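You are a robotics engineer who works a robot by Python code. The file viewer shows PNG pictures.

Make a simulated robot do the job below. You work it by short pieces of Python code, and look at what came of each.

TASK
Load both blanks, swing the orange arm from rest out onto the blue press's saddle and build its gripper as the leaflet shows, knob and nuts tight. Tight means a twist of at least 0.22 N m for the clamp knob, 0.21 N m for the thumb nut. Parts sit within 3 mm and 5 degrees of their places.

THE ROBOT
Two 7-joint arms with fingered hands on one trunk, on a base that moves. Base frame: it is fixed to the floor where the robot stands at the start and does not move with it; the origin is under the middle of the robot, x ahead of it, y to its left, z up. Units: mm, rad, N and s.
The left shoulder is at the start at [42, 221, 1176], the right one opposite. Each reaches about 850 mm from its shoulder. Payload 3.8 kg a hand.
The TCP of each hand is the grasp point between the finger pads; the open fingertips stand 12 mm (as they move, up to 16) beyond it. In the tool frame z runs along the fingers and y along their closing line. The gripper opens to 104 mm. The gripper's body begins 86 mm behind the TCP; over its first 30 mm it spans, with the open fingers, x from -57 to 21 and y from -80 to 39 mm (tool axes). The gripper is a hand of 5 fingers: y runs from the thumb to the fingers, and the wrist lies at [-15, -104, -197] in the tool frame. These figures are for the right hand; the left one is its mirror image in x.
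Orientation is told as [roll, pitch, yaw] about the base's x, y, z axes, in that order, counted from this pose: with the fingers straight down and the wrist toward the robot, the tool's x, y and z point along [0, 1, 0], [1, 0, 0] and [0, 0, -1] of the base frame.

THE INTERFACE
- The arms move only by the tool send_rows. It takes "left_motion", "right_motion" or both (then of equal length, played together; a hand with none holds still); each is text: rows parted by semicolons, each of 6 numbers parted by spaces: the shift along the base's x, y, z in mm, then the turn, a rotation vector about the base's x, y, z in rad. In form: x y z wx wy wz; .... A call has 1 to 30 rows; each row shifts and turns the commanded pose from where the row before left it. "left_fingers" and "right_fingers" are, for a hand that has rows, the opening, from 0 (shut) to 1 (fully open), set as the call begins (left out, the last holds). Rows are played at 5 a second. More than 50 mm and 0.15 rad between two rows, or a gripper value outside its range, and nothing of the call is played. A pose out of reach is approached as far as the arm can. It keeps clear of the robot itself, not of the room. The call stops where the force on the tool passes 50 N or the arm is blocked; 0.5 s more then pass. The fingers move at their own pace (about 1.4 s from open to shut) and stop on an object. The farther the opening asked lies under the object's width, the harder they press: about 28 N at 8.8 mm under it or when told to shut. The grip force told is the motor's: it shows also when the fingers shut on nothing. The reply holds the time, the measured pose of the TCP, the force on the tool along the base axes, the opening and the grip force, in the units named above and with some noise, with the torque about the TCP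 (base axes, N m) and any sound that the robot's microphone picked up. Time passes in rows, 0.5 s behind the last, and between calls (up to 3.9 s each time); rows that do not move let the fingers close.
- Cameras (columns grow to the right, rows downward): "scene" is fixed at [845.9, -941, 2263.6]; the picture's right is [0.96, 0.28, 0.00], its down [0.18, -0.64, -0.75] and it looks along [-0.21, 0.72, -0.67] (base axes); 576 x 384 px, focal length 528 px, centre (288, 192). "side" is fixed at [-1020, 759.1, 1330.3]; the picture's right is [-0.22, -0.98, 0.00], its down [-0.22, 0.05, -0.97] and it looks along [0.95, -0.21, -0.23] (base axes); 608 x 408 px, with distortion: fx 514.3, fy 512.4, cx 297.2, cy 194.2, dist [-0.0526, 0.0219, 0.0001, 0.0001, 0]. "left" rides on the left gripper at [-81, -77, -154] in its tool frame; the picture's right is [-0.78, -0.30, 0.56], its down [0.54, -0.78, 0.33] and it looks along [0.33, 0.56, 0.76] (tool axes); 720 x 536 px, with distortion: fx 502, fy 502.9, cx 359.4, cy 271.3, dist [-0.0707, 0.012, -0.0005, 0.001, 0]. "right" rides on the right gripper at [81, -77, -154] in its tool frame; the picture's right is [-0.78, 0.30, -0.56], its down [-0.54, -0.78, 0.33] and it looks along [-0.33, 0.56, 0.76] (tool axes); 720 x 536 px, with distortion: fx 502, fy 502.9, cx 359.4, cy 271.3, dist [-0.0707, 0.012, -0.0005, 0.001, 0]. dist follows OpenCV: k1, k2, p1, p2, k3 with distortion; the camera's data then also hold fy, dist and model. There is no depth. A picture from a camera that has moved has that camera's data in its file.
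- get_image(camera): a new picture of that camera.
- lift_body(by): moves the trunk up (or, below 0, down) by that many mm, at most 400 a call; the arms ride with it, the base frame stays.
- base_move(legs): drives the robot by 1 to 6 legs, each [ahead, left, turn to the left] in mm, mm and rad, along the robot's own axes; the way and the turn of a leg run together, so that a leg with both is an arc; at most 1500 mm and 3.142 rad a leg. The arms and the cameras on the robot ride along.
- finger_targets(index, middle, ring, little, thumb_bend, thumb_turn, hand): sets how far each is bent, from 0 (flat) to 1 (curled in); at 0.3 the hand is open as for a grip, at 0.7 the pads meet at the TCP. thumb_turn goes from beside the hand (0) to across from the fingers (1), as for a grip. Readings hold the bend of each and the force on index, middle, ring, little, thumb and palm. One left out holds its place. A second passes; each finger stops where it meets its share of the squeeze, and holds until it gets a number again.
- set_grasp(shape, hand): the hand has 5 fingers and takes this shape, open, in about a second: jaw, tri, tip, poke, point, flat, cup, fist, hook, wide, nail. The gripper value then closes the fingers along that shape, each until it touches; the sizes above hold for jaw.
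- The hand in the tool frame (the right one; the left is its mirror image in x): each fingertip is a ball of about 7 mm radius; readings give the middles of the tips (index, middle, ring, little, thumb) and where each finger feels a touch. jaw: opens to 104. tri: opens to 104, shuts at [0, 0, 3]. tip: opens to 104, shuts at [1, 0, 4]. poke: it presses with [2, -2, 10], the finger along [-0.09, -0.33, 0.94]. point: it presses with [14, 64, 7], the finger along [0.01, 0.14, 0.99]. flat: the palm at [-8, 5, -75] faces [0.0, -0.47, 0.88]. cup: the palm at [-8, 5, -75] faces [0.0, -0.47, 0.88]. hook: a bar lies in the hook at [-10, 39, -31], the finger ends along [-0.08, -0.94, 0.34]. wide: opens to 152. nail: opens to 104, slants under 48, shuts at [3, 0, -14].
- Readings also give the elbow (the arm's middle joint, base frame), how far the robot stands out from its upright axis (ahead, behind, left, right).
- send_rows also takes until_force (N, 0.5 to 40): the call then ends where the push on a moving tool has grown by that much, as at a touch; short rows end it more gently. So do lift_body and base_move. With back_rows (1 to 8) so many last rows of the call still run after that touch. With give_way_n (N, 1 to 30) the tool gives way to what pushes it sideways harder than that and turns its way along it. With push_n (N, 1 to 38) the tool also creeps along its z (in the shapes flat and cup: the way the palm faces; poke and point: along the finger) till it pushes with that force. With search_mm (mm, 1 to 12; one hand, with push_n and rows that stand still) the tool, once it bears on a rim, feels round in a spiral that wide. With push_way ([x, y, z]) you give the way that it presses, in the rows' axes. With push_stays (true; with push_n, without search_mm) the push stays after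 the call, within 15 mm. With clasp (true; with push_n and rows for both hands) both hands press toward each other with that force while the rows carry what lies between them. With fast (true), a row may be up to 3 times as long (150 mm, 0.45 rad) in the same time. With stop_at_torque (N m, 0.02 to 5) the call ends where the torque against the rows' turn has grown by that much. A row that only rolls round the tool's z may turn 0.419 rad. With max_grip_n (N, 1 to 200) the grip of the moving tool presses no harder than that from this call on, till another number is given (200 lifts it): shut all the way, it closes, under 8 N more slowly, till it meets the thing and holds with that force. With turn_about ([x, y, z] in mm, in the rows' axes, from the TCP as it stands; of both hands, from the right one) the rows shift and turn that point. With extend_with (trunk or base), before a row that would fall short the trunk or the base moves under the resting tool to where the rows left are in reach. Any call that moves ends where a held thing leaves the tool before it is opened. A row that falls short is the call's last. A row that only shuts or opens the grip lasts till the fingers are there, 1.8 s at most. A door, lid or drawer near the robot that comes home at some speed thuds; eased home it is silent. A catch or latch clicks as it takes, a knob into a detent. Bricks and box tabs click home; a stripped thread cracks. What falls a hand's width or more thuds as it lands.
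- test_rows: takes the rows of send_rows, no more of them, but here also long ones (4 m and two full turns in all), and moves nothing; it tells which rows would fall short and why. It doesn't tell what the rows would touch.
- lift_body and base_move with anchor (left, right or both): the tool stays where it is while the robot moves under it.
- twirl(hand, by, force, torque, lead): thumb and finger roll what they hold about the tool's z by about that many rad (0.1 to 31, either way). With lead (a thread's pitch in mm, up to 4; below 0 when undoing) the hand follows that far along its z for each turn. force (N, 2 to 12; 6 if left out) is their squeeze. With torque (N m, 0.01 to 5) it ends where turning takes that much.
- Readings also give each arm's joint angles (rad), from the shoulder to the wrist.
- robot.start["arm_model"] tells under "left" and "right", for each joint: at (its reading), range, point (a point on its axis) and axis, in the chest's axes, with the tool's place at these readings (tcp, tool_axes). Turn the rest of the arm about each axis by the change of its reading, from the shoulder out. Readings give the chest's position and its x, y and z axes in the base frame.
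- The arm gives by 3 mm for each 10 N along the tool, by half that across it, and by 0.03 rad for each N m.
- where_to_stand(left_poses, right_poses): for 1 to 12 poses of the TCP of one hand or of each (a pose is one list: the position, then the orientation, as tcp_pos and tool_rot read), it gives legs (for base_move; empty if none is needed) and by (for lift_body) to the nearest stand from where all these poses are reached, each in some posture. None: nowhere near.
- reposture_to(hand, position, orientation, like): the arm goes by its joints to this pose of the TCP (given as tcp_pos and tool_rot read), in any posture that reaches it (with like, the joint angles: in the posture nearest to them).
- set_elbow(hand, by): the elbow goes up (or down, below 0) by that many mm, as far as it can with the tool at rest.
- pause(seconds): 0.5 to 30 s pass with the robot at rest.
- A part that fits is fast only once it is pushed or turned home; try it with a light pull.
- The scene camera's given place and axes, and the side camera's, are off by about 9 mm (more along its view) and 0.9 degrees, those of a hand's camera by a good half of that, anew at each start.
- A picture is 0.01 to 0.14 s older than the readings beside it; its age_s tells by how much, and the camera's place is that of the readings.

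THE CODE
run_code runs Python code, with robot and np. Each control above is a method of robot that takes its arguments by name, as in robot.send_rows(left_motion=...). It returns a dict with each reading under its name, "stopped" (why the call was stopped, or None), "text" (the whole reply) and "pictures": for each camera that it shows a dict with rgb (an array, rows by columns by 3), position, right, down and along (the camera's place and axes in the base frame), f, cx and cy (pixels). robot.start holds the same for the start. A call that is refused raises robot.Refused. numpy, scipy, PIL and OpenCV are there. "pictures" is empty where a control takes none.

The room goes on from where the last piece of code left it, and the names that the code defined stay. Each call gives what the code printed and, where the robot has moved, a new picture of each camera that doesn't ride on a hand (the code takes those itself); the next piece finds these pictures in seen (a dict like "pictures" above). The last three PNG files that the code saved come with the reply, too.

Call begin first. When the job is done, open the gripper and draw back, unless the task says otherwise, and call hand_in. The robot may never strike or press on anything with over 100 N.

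Request:
begin()

```text
The code runs in /workdir/runs/start0.
time: 0.0
left_tcp_pos: [395.4, 172.0, 980.6]
left_tool_rot: [-0.001, 0.002, 0.001]
left_force: [-0.5, 1.0, 0.3]
left_moment: [-0.01, 0.0, -0.02]
left_width: 103.7
left_grasp_force: 0.1
left_shape: jaw
left_bend: [0.3, 0.3, 0.3, 0.3, 0.3, 0.97]
left_finger forces: [0.0, 0.1, 0.1, 0.0, 0.0, 0.0]
left_fingertips: [[-6.0, 57.6, 3.4], [11.1, 59.4, 3.7], [27.2, 59.7, 0.1], [43.1, 56.9, -18.9], [0.3, -59.5, 1.6]]
left_joint angles: [0.499, 0.742, -0.358, 2.51, 0.581, -1.876, 0.822]
left_elbow: [151.8, 412.3, 978.8]
right_tcp_pos: [466.5, -222.9, 1047.8]
right_tool_rot: [0.001, 0.0, -0.002]
right_force: [-0.2, -0.2, 1.4]
right_moment: [0.01, -0.02, -0.02]
right_width: 103.8
right_grasp_force: 0.0
right_shape: jaw
right_bend: [0.3, 0.3, 0.3, 0.3, 0.3, 0.97]
right_finger forces: [0.0, 0.0, 0.0, 0.0, 0.1, 0.1]
right_fingertips: [[6.5, 57.9, 2.9], [-11.2, 58.9, 3.7], [-28.5, 59.0, 0.3], [-43.0, 57.8, -19.6], [0.5, -59.0, 2.5]]
right_joint angles: [-0.246, 2.175, 0.456, 2.229, 1.44, -0.887, 1.129]
right_elbow: [128.0, -453.5, 1331.3]
trunk travel left (down, up): [-252.0, 205.0]
robot x, y, heading: [-3.5, -2.0, -0.004]
stands out: [542.0, 316.0, 483.0, 533.0]
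chest position: [1.8, -0.8, 1179.1]
chest axes: [[0.9938, 0.0, -0.111], [0.0, 1.0, 0.0], [0.111, 0.0, 0.9938]]
at 0 s; pictures: scene, side
```

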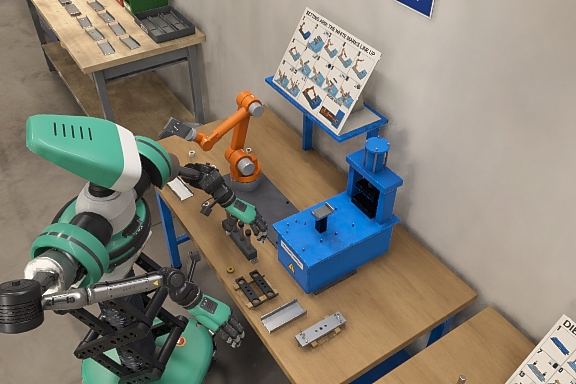

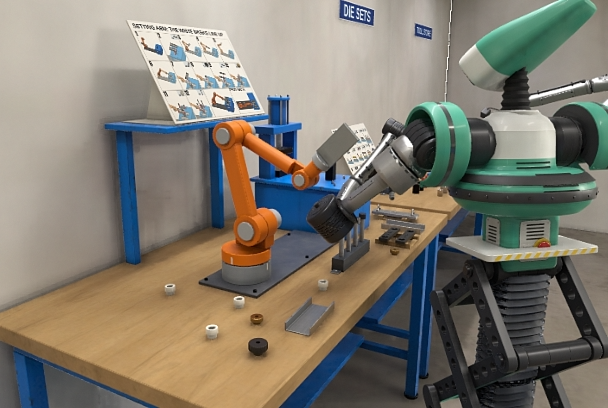

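```python
from PIL import Image
import cv2, json
print(robot.start.keys())
print(robot.start['arm_model'])
def save(name, a, s=1):
    im=Image.fromarray(a)
    if s!=1: im=im.resize((int(im.width*s),int(im.height*s)),Image.LANCZOS)
    im.save(name)
r=robot.get_image(camera='left'); print(r['text'])
L=r['pictures']['left']; print({k:v for k,v in L.items() if k!='rgb'})
save('l.png',L['rgb'])
r=robot.get_image(camera='right'); R=r['pictures']['right']; save('r.png',R['rgb'])
save('s.png',robot.start['pictures']['scene']['rgb'],3)
```

```text
dict_keys(['stopped', 'text', 'time', 'left_tcp_pos', 'left_tool_rot', 'left_force', 'left_moment', 'left_width', 'left_grasp_force', 'left_shape', 'left_bend', 'left_finger forces', 'left_fingertips', 'left_joint angles', 'left_elbow', 'right_tcp_pos', 'right_tool_rot', 'right_force', 'right_moment', 'right_width', 'right_grasp_force', 'right_shape', 'right_bend', 'right_finger forces', 'right_fingertips', 'right_joint angles', 'right_elbow', 'trunk travel left (down, up)', 'robot x, y, heading', 'stands out', 'chest position', 'chest axes', 'pictures', 'arm_model'])
{'left': {'at': [0.49864, 0.74211, -0.35797, 2.50996, 0.5805, -1.87605, 0.8217], 'range': [[-1.15192, 2.96706], [-0.40143, 2.56563], [-2.56563, 2.56563], [0.03491, 2.51327], [-2.86234, 2.86234], [-2.00713, 2.00713], [-3.00197, 3.00197]], 'point': [[39.8, 152.1, 0.2], [39.8, 221.1, 0.2], [70.6, 280.3, -56.5], [170.4, 410.8, -181.7], [227.0, 343.2, -117.5], [286.8, 187.6, 30.6], [324.5, 187.6, -9.5]], 'axis': [[0.0, -1.0, 0.0], [0.8781, 0.0, 0.4784], [-0.3526, -0.6758, 0.6473], [-0.0049, -0.6904, -0.7234], [-0.2679, 0.6979, -0.6642], [-0.5325, -0.6818, -0.5016], [-0.6852, -0.0006, 0.7283]], 'slides': [False, False, False, False, False, False, False], 'tcp': [412.1, 172.6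, -154.1], 'tool_axes': [[-0.0012, 1.0, -0.0003], [0.994, 0.0012, 0.109], [0.109, -0.0001, -0.994]]}, 'right': {'at': [-0.24557, 2.17503, 0.45571, 2.22931, 1.44007, -0.88698, 1.12923], 'range': [[-1.15192, 2.96706], [-0.40143, 2.56563], [-2.56563, 2.56563], [0.03491, 2.51327], [-2.86234, 2.86234], [-2.00713, 2.00713], [-3.00197, 3.00197]], 'point': [[39.8, -152.1, 0.2], [39.8, -221.1, 0.2], [51.8, -293.2, 48.5], [108.4, -454.0, 165.1], [199.8, -395.1, 156.1], [350.1, -238.7, 104.4], [387.8, -238.6, 64.4]], 'axis': [[0.0, -1.0, 0.0], [-0.97, 0.0, 0.243], [0.138, -0.8229, 0.5512], [-0.2474, 0.5102, 0.8237], [0.674, 0.7014, -0.232], [0.6579, -0.427, 0.6204], [0.6863, 0.0007, -0.7273]], 'slides': [False, False, False, False, False, False, False], 'tcp': [475.6, -223.5, -80.2], 'tool_axes': [[-0.0007, 1.0, 0.0002], [0.9939, 0.0007, 0.1104], [0.1104, 0.0003, -0.9939]]}}
taken
{'position': array([ 318.8,   91.3, 1134.1]), 'right': array([-0.2976, -0.7769, -0.5547]), 'down': array([-0.7781,  0.534 , -0.3305]), 'along': array([ 0.5531,  0.3333, -0.7635]), 'f': 502.0, 'cx': 359.4, 'cy': 271.3, 'fy': 502.9, 'dist': array([-0.0707,  0.012 , -0.0005,  0.001 ,  0.    ]), 'model': 'radial', 'age_s': 0.086}
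at 0 s; pictures: l.png, r.png, s.png
```

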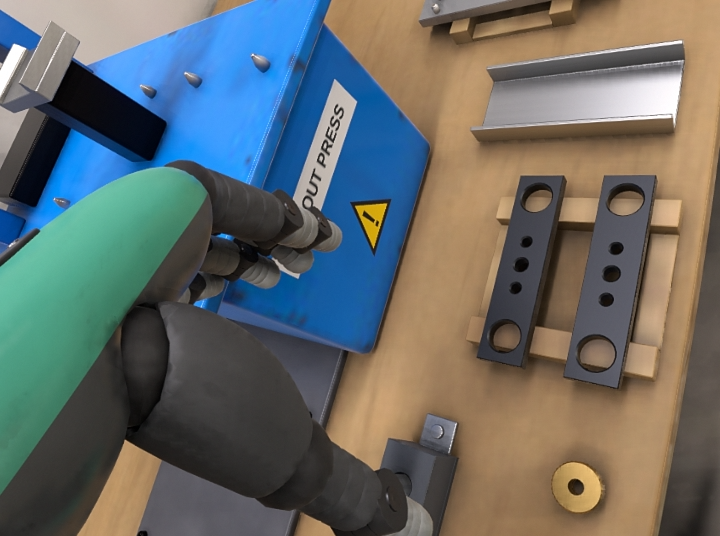

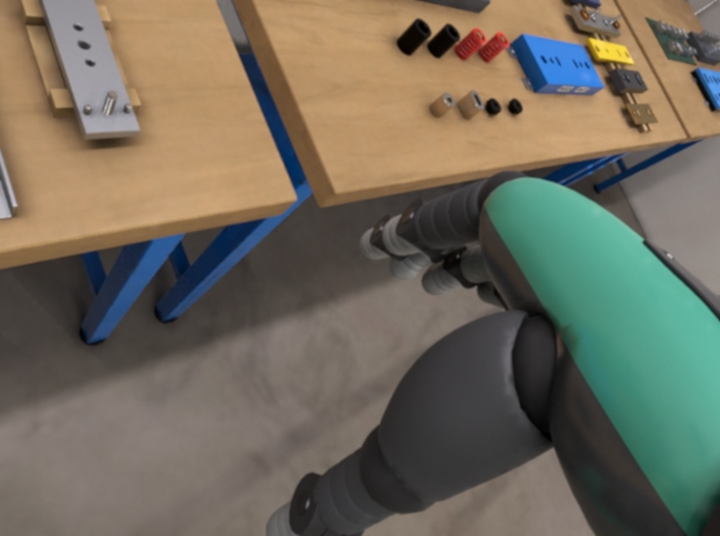

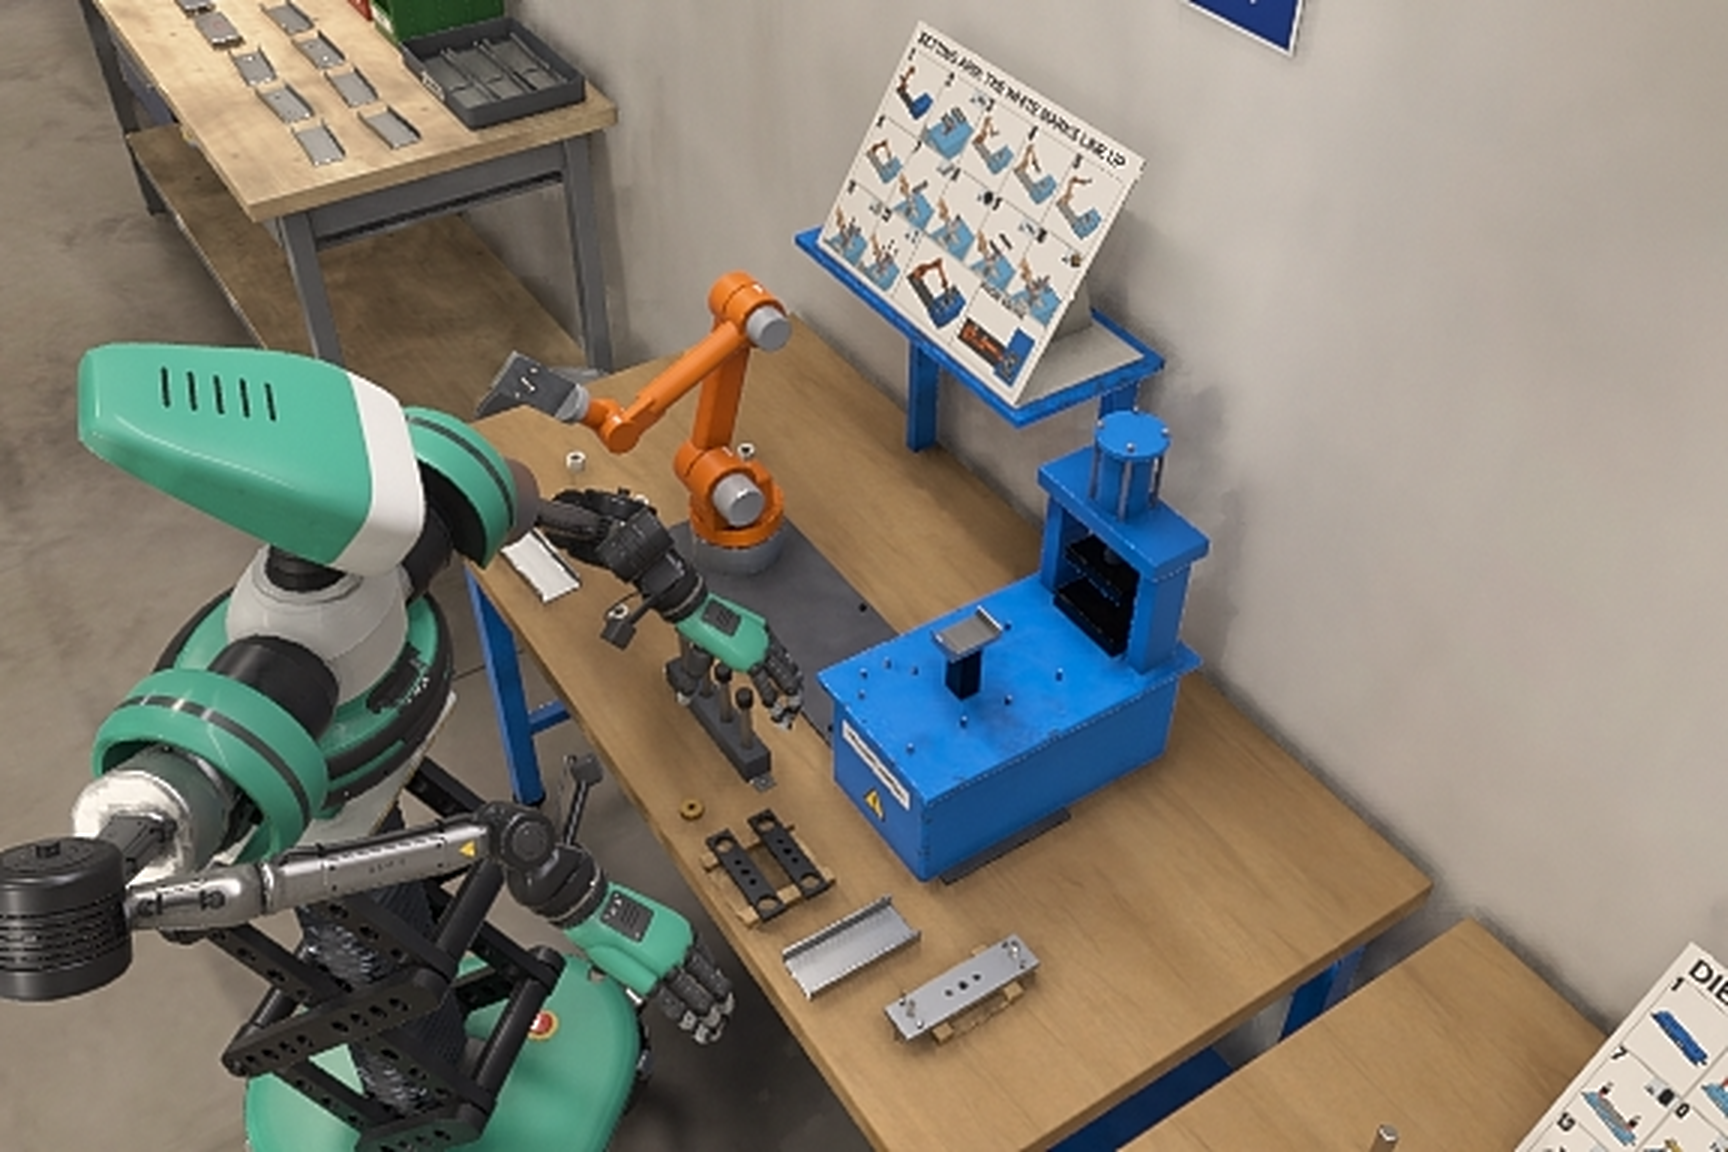

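```python
from scipy.spatial.transform import Rotation as Rot
import time
np.set_printoptions(precision=3,suppress=True,linewidth=160)
R0=np.array([[0,1,0],[1,0,0],[0,0,-1.]]).T
def rpy2R(o): return Rot.from_euler('xyz',o).as_matrix()@R0
def R2rpy(R): return Rot.from_matrix(R@R0.T).as_euler('xyz')
def unit(v): v=np.array(v,float); return v/np.linalg.norm(v)
def camK(c):
    return np.array([[c['f'],0,c['cx']],[0,c.get('fy',c['f']),c['cy']],[0,0,1.]]), np.array(c.get('dist',np.zeros(5)),float)
def camR(c):
    M=np.array([c['right'],c['down'],c['along']],float).T
    u,s,vt=np.linalg.svd(M); return u@vt
def ray(c,uv):
    K,d=camK(c)
    p=cv2.undistortPoints(np.array([[uv]],float),K,d)[0,0]
    return np.array(c['position'],float), unit(camR(c)@np.array([p[0],p[1],1]))
def proj(c,P):
    P=np.atleast_2d(np.array(P,float)); K,d=camK(c)
    q=(P-np.array(c['position']))@camR(c)
    uv,_=cv2.projectPoints(q,np.zeros(3),np.zeros(3),K,d)
    return uv[:,0,:]
def tri(*obs):
    A=np.zeros((3,3));b=np.zeros(3);rs=[]
    for c,uv in obs:
        o,d=ray(c,uv);M=np.eye(3)-np.outer(d,d);A+=M;b+=M@o;rs.append((o,M))
    P=np.linalg.solve(A,b)
    return P,[round(float(np.linalg.norm(M@(P-o))),1) for o,M in rs]
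def onz(c,uv,z):
    o,d=ray(c,uv); return o+d*(z-o[2])/d[2]
S0=robot.start['pictures']['scene']; D0=robot.start['pictures']['side']
print({k:v for k,v in S0.items() if k!='rgb'}); print({k:v for k,v in D0.items() if k!='rgb'})
for n,a,b in [('leafTL',(920/3,22/3),(127,20)),('leafTR',(1145/3,160/3),(224,31)),('leafBL',(820/3,240/3),(175,123)),('leafBR',(1015/3,403/3),(263,112)),('elbow',(745/3,300/3),(232,133)),('table corner',(1432/3,885/3),(400,190)),('thumbnut',(692/3,810/3),(394,251)),('bush',(575/3,460/3),(239,301)),('bush2',(745/3,450/3),(170,289))]:
    print(n,tri((S0,a),(D0,b)))
print(tri((S0,(692/3,808/3)),(L,(577,487))))
save('d.png',D0['rgb'],3)
```

```text
{'position': array([ 845.9, -941. , 2263.6]), 'right': array([0.961, 0.277, 0.   ]), 'down': array([ 0.185, -0.64 , -0.746]), 'along': array([-0.207,  0.716, -0.666]), 'f': 527.5, 'cx': 288.0, 'cy': 192.0, 'age_s': 0.097}
{'position': array([-1020. ,   759.1,  1330.3]), 'right': array([-0.218, -0.976,  0.   ]), 'down': array([-0.224,  0.05 , -0.973]), 'along': array([ 0.95 , -0.212, -0.229]), 'f': 514.3, 'cx': 297.2, 'cy': 194.2, 'fy': 512.4, 'dist': array([-0.053,  0.022,  0.   ,  0.   ,  0.   ]), 'model': 'radial', 'age_s': 0.109}
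leafTL (array([ 389.362,  886.737, 1474.043]), [9.2, 9.2])
leafTR (array([ 704.418,  616.671, 1471.747]), [6.6, 6.6])
leafBL (array([ 288.084,  780.234, 1218.866]), [8.0, 8.0])
leafBR (array([ 603.454,  509.154, 1215.333]), [4.0, 4.0])
elbow (array([ 230.06 ,  646.965, 1197.492]), [9.3, 9.3])
table corner (array([1030.242,  -23.741,  954.838]), [167.1, 167.1])
thumbnut (array([318.382, 163.835, 817.582]), [3.2, 3.2])
bush (array([-49.154, 666.064, 880.141]), [3.3, 3.3])
bush2 (array([154.212, 810.224, 833.76 ]), [4.7, 4.7])
(array([333.027, 142.034, 851.282]), [6.2, 6.2])
at 0 s; pictures: d.png
```

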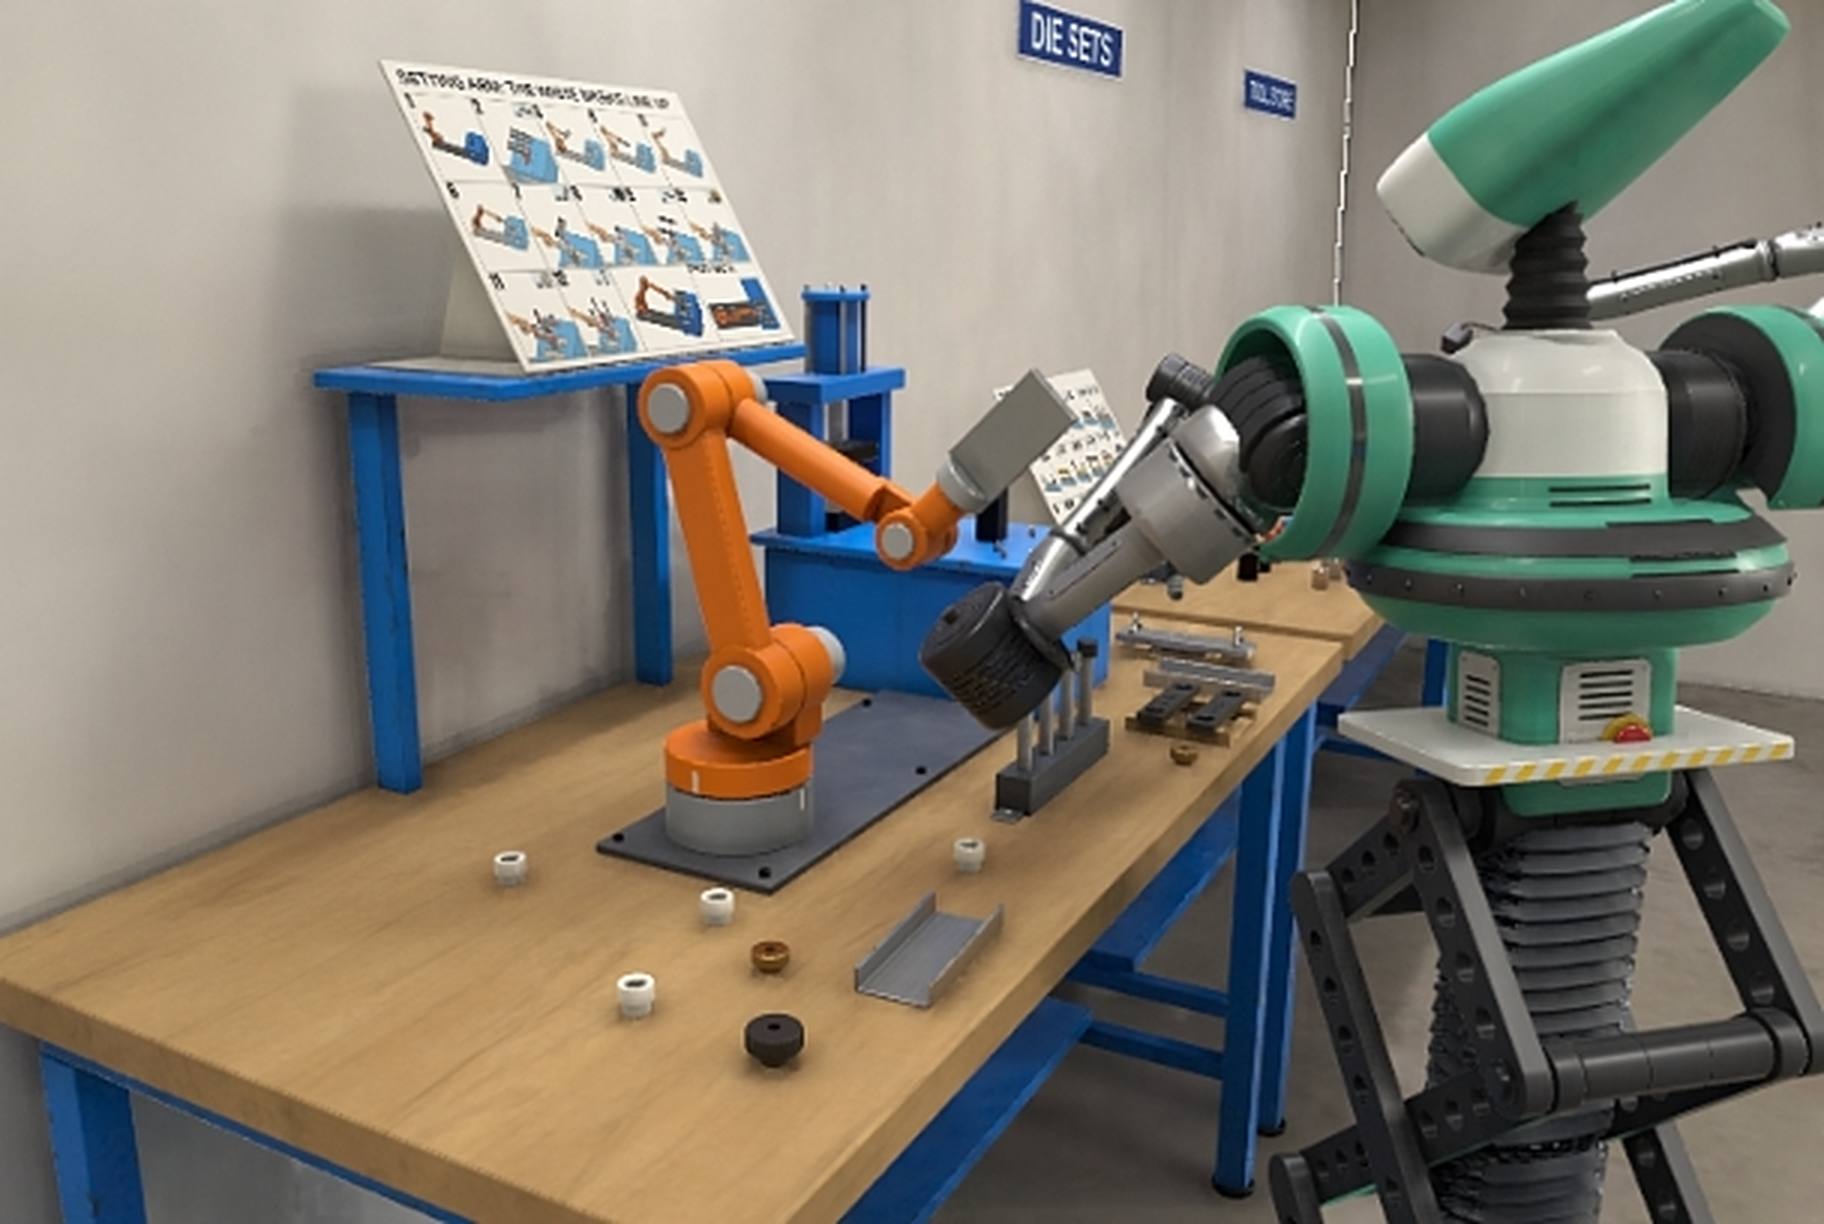

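```python
ST=dict(robot.start)
def upd(r):
    global ST
    for k,v in r.items():
        if k not in('pictures',): ST[k]=v
    return r
def pos(h): return np.array(ST[h+'_tcp_pos'],float)
def rot(h): return rpy2R(ST[h+'_tool_rot'])
def brief(h=None):
    for s in ([h] if h else ['left','right']):
        print(s,'p',pos(s),'o',np.array(ST[s+'_tool_rot']),'F',ST[s+'_force'],'M',ST[s+'_moment'],'w',ST[s+'_width'],'g',ST[s+'_grasp_force'],'elb',ST[s+'_elbow'],'stop',ST['stopped'])
def rows2txt(rows): return '; '.join(' '.join('%.4f'%x for x in r) for r in rows)
def mkrows(p0,Ra,p1,Rb,step=40,astep=0.12,nmin=1):
    dp=np.array(p1,float)-p0; w=Rot.from_matrix(Rb@Ra.T).as_rotvec()
    n=max(nmin,int(np.ceil(np.linalg.norm(dp)/step)),int(np.ceil(np.linalg.norm(w)/astep)))
    return [np.r_[dp/n,w/n]]*n
def send(h,rows,f=None,**kw):
    a={h+'_motion':rows2txt(rows)}
    if f is not None: a[h+'_fingers']=f
    a.update(kw)
    return upd(robot.send_rows(**a))
def test(h,p,R=None):
    R=rot(h) if R is None else R
    rows=mkrows(pos(h),rot(h),p,R,step=100,astep=0.3)
    return robot.test_rows(**{h+'_motion':rows2txt(rows)})['text']
def move(h,p=None,R=None,f=None,step=40,astep=0.12,**kw):
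    p=pos(h) if p is None else np.array(p,float); R=rot(h) if R is None else R
    rows=mkrows(pos(h),rot(h),p,R,step,astep)
    for i in range(0,len(rows),30):
        r=send(h,rows[i:i+30],f,**kw)
        if r['stopped']: print('STOPPED',r['stopped']); break
    return r
def img(cam,name=None,s=1):
    c=robot.get_image(camera=cam)['pictures'][cam]
    if name: save(name,c['rgb'],s)
    return c
def crop(c,name,x0,y0,x1,y1,s=3):
    save(name,np.ascontiguousarray(c['rgb'][y0:y1,x0:x1]),s)
r=upd(robot.lift_body(by=190)); print(r['text'])
```

```text
time: 3.2
left_tcp_pos: [392.7, 168.9, 1125.7]
left_tool_rot: [-0.006, -0.001, -0.004]
left_force: [0.2, 0.3, 0.7]
left_moment: [0.02, 0.0, -0.02]
left_width: 103.8
left_grasp_force: 0.1
left_shape: jaw
left_bend: [0.3, 0.3, 0.3, 0.3, 0.3, 0.97]
left_finger forces: [0.1, 0.0, 0.0, 0.1, 0.1, 0.0]
left_fingertips: [[-6.0, 57.6, 3.4], [11.1, 59.4, 3.7], [27.2, 59.7, 0.1], [43.1, 56.9, -18.9], [0.3, -59.5, 1.6]]
left_joint angles: [0.431, 0.62, -0.344, 2.416, 0.51, -1.895, 0.712]
left_elbow: [139.0, 381.5, 1105.3]
right_tcp_pos: [465.8, -223.9, 1193.3]
right_tool_rot: [0.005, -0.006, 0.003]
right_force: [0.3, -0.3, -0.2]
right_moment: [0.04, -0.04, -0.02]
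right_width: 103.7
right_grasp_force: 0.0
right_shape: jaw
right_bend: [0.3, 0.3, 0.3, 0.3, 0.3, 0.97]
right_finger forces: [0.1, 0.0, 0.0, 0.0, 0.0, 0.0]
right_fingertips: [[6.5, 57.9, 2.9], [-11.2, 58.9, 3.7], [-28.5, 59.0, 0.3], [-43.0, 57.8, -19.6], [0.5, -59.0, 2.5]]
right_joint angles: [-0.405, 2.251, 0.482, 2.128, 1.485, -0.829, 1.098]
right_elbow: [119.3, -439.9, 1485.2]
the left forearm leant on something, up to 53 N
trunk travel left (down, up): [-388.0, 68.0]
robot x, y, heading: [-4.0, -2.5, -0.004]
stands out: [542.0, 317.0, 454.0, 520.0]
chest position: [-26.4, -1.5, 1318.5]
chest axes: [[0.9999, 0.0005, -0.014], [-0.0005, 1.0, 0.0003], [0.014, -0.0003, 0.9999]]
hardest press of base, trunk or arm so far: 46 N
stops so far: 1
stopped: the arm was blocked (left forearm on something outside, left, 1.12 m up); the commanded pose is now the measured one
at 3 s; hardest press of base, trunk or arm so far: 46 N; pictures: scene, side
```

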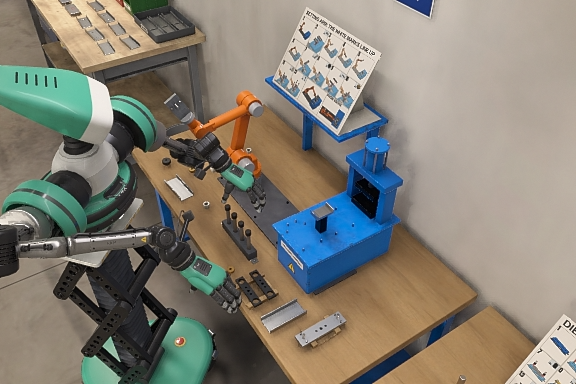

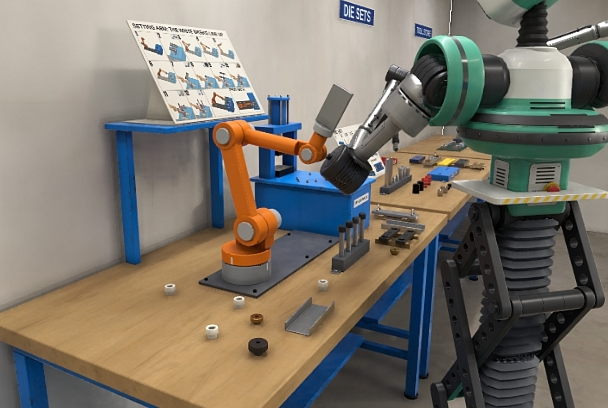

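```python
S=seen['scene'];D=seen['side']
crop(S,'a.png',100,60,330,260,5); crop(D,'b.png',200,50,460,250,5)
for n,a,b in [('wrist',(199,129),(310,154)),('headtop',(172,97),(342,90))]:
    print(n,tri((S,a),(D,b)))
print(proj(S,ST['left_elbow']),proj(D,ST['left_elbow']))
```

```text
wrist (array([  96.75 ,  483.023, 1156.19 ]), [4.5, 4.5])
headtop (array([  35.619,  432.882, 1304.019]), [9.4, 9.4])
[[199.675 159.851]] [[345.351 169.639]]
at 3 s; hardest press of base, trunk or arm so far: 46 N; pictures: a.png, b.png
```

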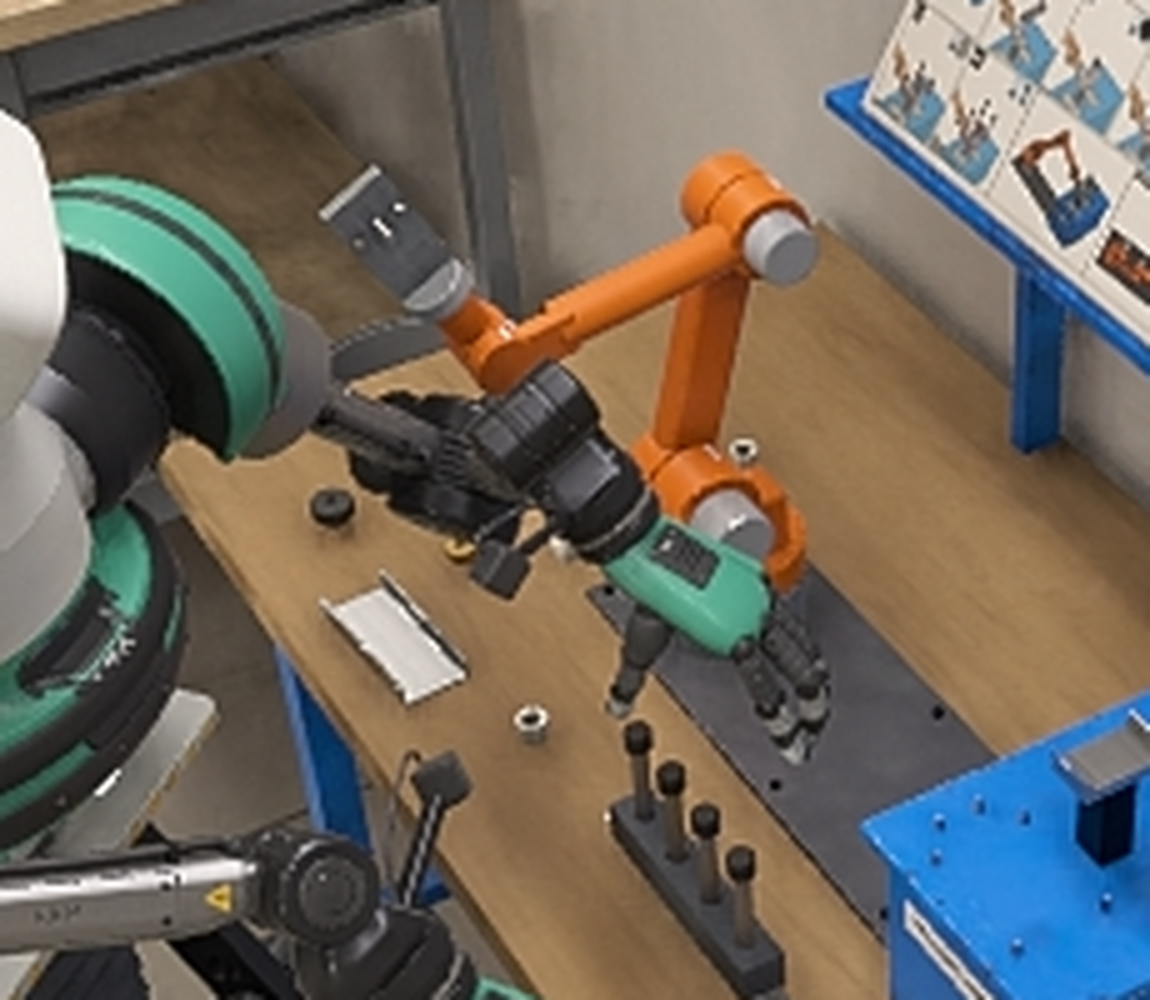

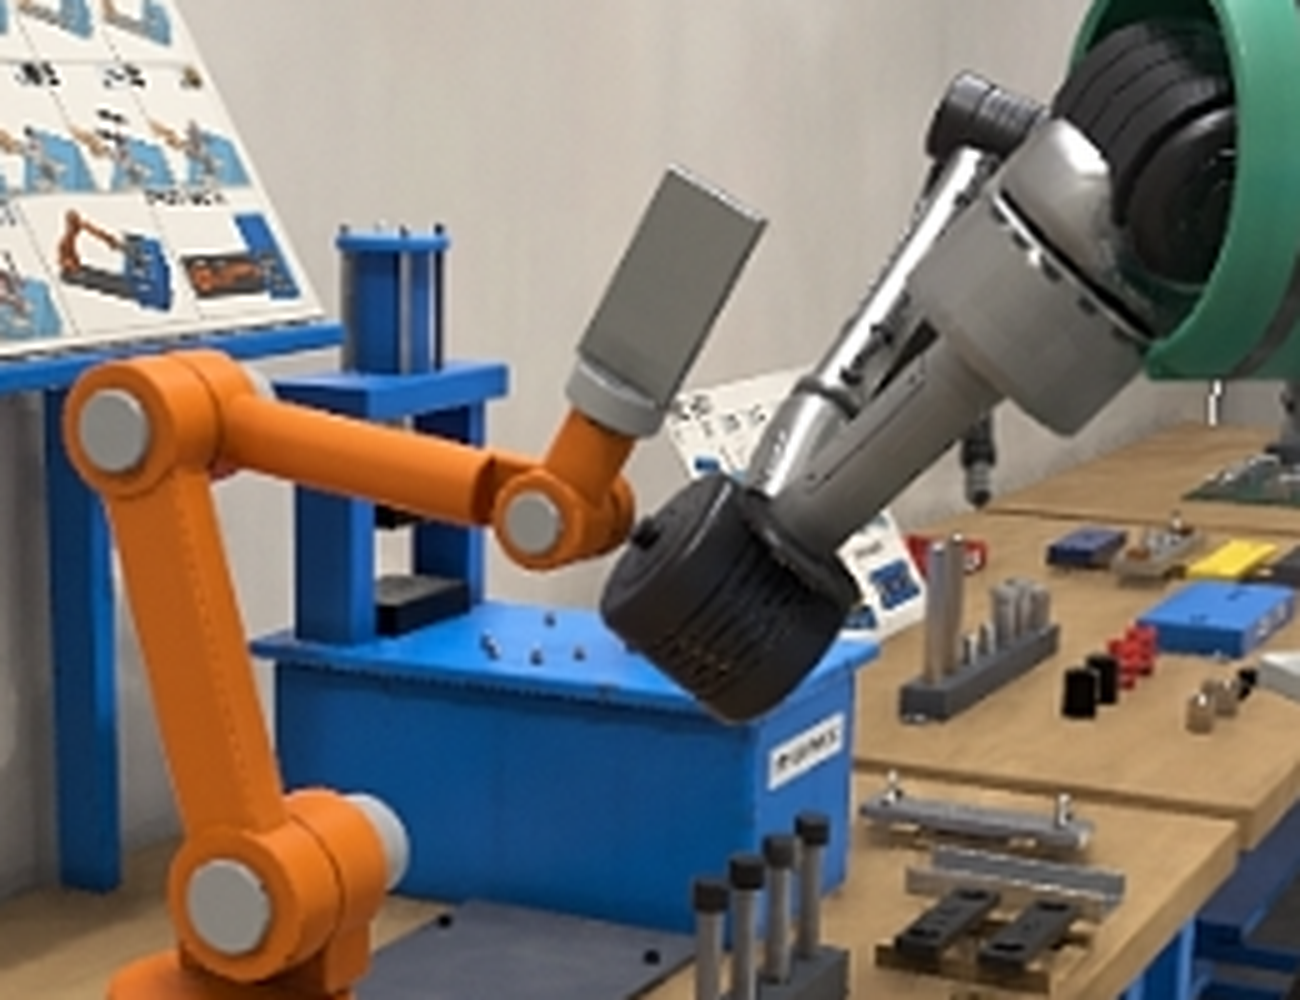

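```python
r=upd(robot.base_move(legs=[[-130,-230,0]])); print(r['text'])
```

```text
time: 5.7
left_tcp_pos: [264.6, -58.0, 1125.6]
left_tool_rot: [-0.007, 0.001, -0.007]
left_force: [-0.6, -0.1, -0.2]
left_moment: [0.02, -0.01, 0.02]
left_width: 103.8
left_grasp_force: 0.1
left_shape: jaw
left_bend: [0.3, 0.3, 0.3, 0.3, 0.3, 0.97]
left_finger forces: [0.0, 0.0, 0.0, 0.0, 0.0, 0.1]
left_fingertips: [[-6.0, 57.6, 3.4], [11.1, 59.4, 3.7], [27.2, 59.7, 0.1], [43.1, 56.9, -18.9], [0.3, -59.5, 1.6]]
left_joint angles: [0.431, 0.621, -0.344, 2.416, 0.51, -1.895, 0.712]
left_elbow: [11.4, 154.0, 1107.0]
right_tcp_pos: [336.0, -451.0, 1193.3]
right_tool_rot: [0.002, -0.008, -0.004]
right_force: [-0.4, 0.0, 0.2]
right_moment: [-0.01, -0.01, 0.0]
right_width: 103.7
right_grasp_force: 0.0
right_shape: jaw
right_bend: [0.3, 0.3, 0.3, 0.3, 0.3, 0.97]
right_finger forces: [0.0, 0.0, 0.0, 0.0, 0.0, 0.0]
right_fingertips: [[6.5, 57.9, 2.9], [-11.2, 58.9, 3.7], [-28.5, 59.0, 0.3], [-43.0, 57.8, -19.6], [0.5, -59.0, 2.5]]
right_joint angles: [-0.401, 2.248, 0.48, 2.129, 1.487, -0.831, 1.094]
right_elbow: [-15.2, -667.6, 1483.3]
trunk travel left (down, up): [-388.0, 69.0]
robot x, y, heading: [-130.7, -226.3, -0.001]
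stands out: [543.0, 384.0, 456.0, 517.0]
chest position: [-154.7, -223.8, 1317.3]
chest axes: [[0.9999, -0.0029, -0.0147], [0.0029, 1.0, -0.0018], [0.0147, 0.0017, 0.9999]]
hardest press of base, trunk or arm so far: 46 N
stops so far: 1
at 6 s; hardest press of base, trunk or arm so far: 46 N; pictures: scene, side
```

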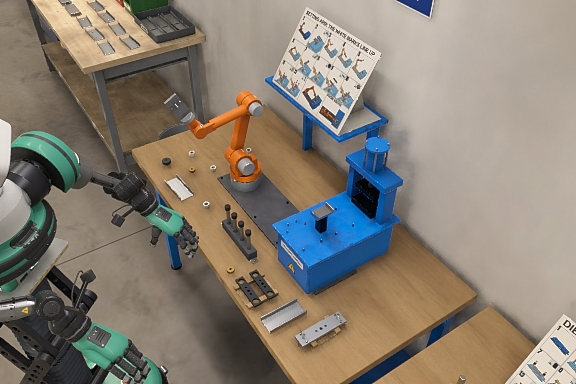

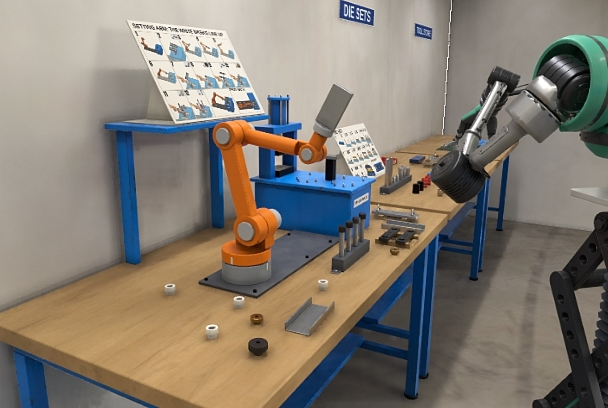

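```python
TH=np.radians(49.4)
U=np.array([np.sin(TH),-np.cos(TH),0]);V=np.array([np.cos(TH),np.sin(TH),0]);Z=np.array([0,0,1.])
T=np.array([U,V,Z]).T   # table->base
def tb(p): return np.array(p,float)@T   # base -> table
def bt(p): return np.array(p,float)@T.T
def rob():
    x,y,h=ST['robot x, y, heading']; return tb([x,y,0])[:2], h-TH
def drive(u,v,dh=0,**kw):
    x,y,h=ST['robot x, y, heading']
    d=bt([u,v,0])[:2]-np.array([x,y]); a=d@[np.cos(h),np.sin(h)]; l=d@[-np.sin(h),np.cos(h)]
    legs=[]
    if np.hypot(a,l)>3: legs.append([float(a),float(l),0])
    t=TH+dh-h
    if abs(t)>0.01: legs.append([0,0,float(t)])
    r=upd(robot.base_move(legs=legs,**kw)); print('drive',rob(),r['stopped']); return r
def tb_brief(h=None):
    for s in ([h] if h else ['left','right']):
        print(s,'p',tb(pos(s)),'F',tb(ST[s+'_force']),'M',tb(ST[s+'_moment']),'w',ST[s+'_width'],'g',ST[s+'_grasp_force'],'elb',tb(ST[s+'_elbow']),'q',ST[s+'_joint angles'],'stop',ST['stopped'])
move('left',pos('left')+[60,0,200],rpy2R([0,-0.45,0]))
tb_brief()
drive(330,-260)
tb_brief()
L=img('left','l.png')
```

```text
left p [ 287.079  164.004 1325.3  ] F [ 0.488 -1.03  -0.2  ] M [0.003 0.042 0.   ] w 103.8 g 0.1 elb [ -32.242  187.439 1208.1  ] q [1.004, 0.667, -0.426, 2.335, 0.565, -1.869, 0.757] stop None
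right p [ 548.452 -126.808 1193.5  ] F [-0.412 -0.748 -0.2  ] M [ 0.023  0.02  -0.02 ] w 103.7 g 0.0 elb [ 422.916 -516.781 1483.3  ] q [-0.401, 2.248, 0.48, 2.128, 1.487, -0.831, 1.094] stop None
drive (array([ 331.334, -262.721]), np.float64(0.0008073495148012144)) None
left p [ 166.531  193.704 1325.2  ] F [-0.304 -0.26  -1.1  ] M [0. 0. 0.] w 103.8 g 0.0 elb [ -61.36   -34.284 1208.1  ] q [1.0, 0.667, -0.424, 2.339, 0.564, -1.866, 0.761] stop None
right p [ 556.822  205.941 1193.8  ] F [0.51  1.095 0.9  ] M [-0.013  0.015  0.03 ] w 103.7 g 0.2 elb [ 769.666 -147.801 1481.7  ] q [-0.401, 2.248, 0.48, 2.128, 1.489, -0.831, 1.094] stop None
at 12 s; hardest press of base, trunk or arm so far: 46 N; pictures: scene, side, l.png
```

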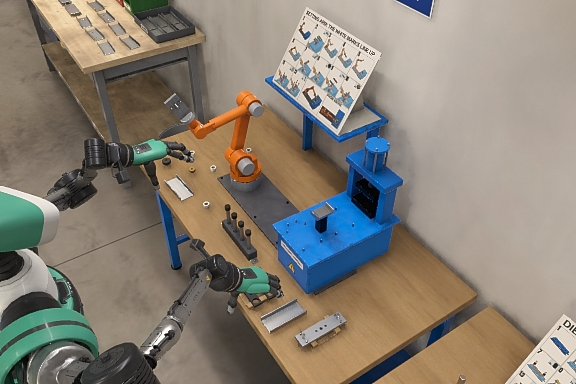

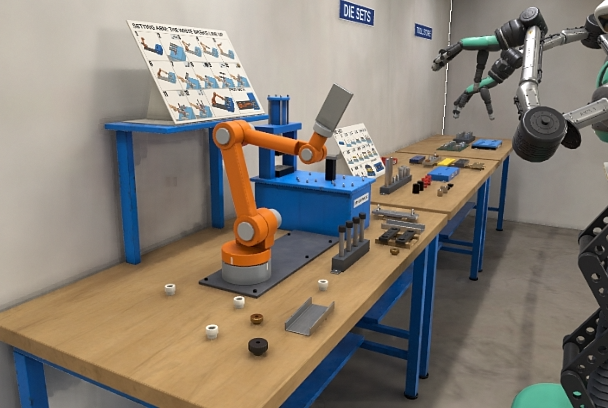

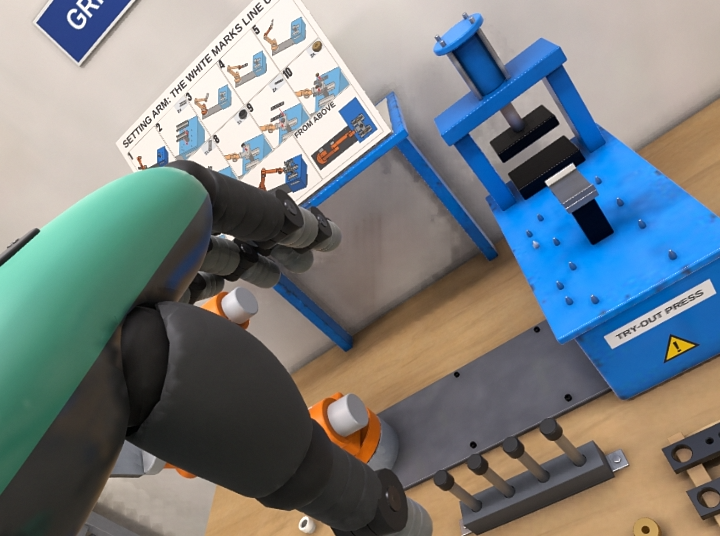

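```python
RZ=Rot.from_euler('z',TH).as_matrix()
def Rt(r,p,y): return RZ@rpy2R([r,p,y])
CAMP={'left':np.array([-81,-77,-154.]),'right':np.array([81,-77,-154.])}
def camtool(h,c):
    return rot(h).T@(np.array(c['position'])-pos(h)), rot(h).T@camR(c)
cp,CL=camtool('left',L); print(cp,CL)
CR=CL.copy(); CR[0,:]*=-1; CR[:,0]*=-1
CAMR={'left':CL,'right':CR}; print(CR)
def lookpose(h,cam_t,tgt_t,pix,Rref):
    # camera at cam_t (table frame), target seen at pixel pix, orientation nearest Rref
    dc=unit([(pix[0]-359.4)/502,(pix[1]-271.3)/502,1]); dt=CAMR[h]@dc
    dw=unit(bt(np.array(tgt_t,float)-np.array(cam_t,float)))
    a=Rref@dt; ax=np.cross(a,dw); ang=np.arctan2(np.linalg.norm(ax),a@dw)
    R=Rot.from_rotvec(unit(ax)*ang).as_matrix()@Rref
    return bt(cam_t)-R@CAMP[h],R
move('left',bt([150,200,1480]))
tb_brief('left')
drive(300,-20)
tb_brief()
p,R=lookpose('left',[20,480,1560],[-78,853,1345],(530,250),rot('left'))
print(tb(p),R2rpy(RZ.T@R)); print(test('left',p,R))
```

```text
[ -80.196  -75.236 -153.055] [[-0.775  0.536  0.334]
 [-0.297 -0.776  0.557]
 [ 0.558  0.332  0.761]]
[[-0.775 -0.536 -0.334]
 [ 0.297 -0.776  0.557]
 [-0.558  0.332  0.761]]
left p [ 148.244  202.132 1478.9  ] F [-0.119  0.293  0.8  ] M [-0.027  0.016 -0.01 ] w 103.8 g 0.0 elb [ -80.59   -29.826 1364.4  ] q [1.691, 0.777, -0.71, 1.957, 0.976, -1.833, 0.801] stop None
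drive (array([300.72 , -14.487]), np.float64(-0.0011926504851987874)) None
left p [ 116.198  448.349 1477.9  ] F [-0.271  0.163 -0.1  ] M [ 0.027 -0.016 -0.01 ] w 103.8 g 0.0 elb [-108.287  219.46  1363.2  ] q [1.689, 0.777, -0.71, 1.958, 0.974, -1.833, 0.801] stop None
right p [ 524.678  452.733 1193.5  ] F [-0.098  0.575 -0.5  ] M [ 0.007 -0.008  0.02 ] w 103.7 g 0.1 elb [ 741.644  100.943 1487.7  ] q [-0.407, 2.251, 0.476, 2.129, 1.48, -0.824, 1.101] stop None
[ -90.363  613.384 1481.04 ] [ 0.123 -0.569  0.081]
every row is in reach
left fingertips at the last pose, as now bent (base frame): [[365.0, 561.0, 1510.0], [352.0, 571.0, 1512.0], [337.0, 579.0, 1517.0], [319.0, 575.0, 1533.0], [302.0, 484.0, 1449.0]]
at 16 s; hardest press of base, trunk or arm so far: 46 N; pictures: scene, side
```

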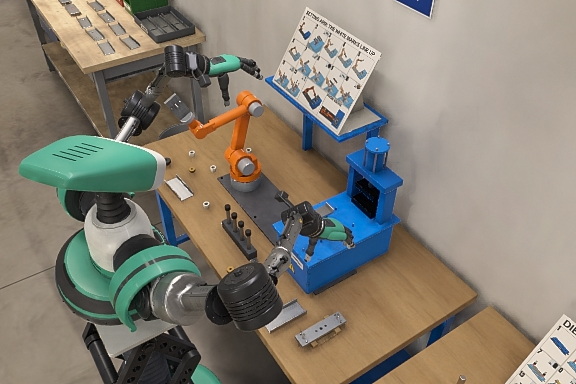

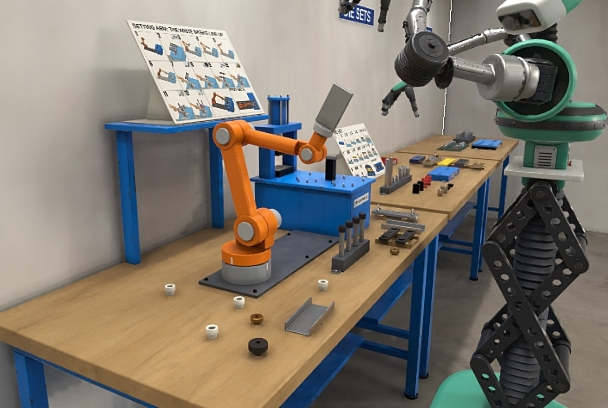

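```python
upd(robot.lift_body(by=55)); tb_brief('left')
p,R=lookpose('left',[20,500,1570],[-78,853,1345],(530,250),rot('left'))
pm=(pos('left')+p)/2
move('left',pm); tb_brief('left')
if ST['left_elbow'][2]>1420:
    move('left',p,R); tb_brief('left')
L=img('left','l.png',2)
```

```text
left p [ 117.163  447.069 1531.8  ] F [0.163 0.271 0.3  ] M [-0.002 -0.028 -0.01 ] w 103.8 g 0.1 elb [ -74.499  244.732 1388.4  ] q [1.52, 0.604, -0.496, 1.953, 0.778, -1.967, 0.67] stop None
left p [  13.657  536.024 1511.7  ] F [-0.087 -0.206 -0.3  ] M [ 0.02  -0.023  0.01 ] w 103.8 g 0.0 elb [-119.806  208.006 1374.2  ] q [1.454, 0.812, -0.534, 1.688, 0.866, -1.602, 0.445] stop None
at 19 s; hardest press of base, trunk or arm so far: 46 N; pictures: scene, side, l.png
```

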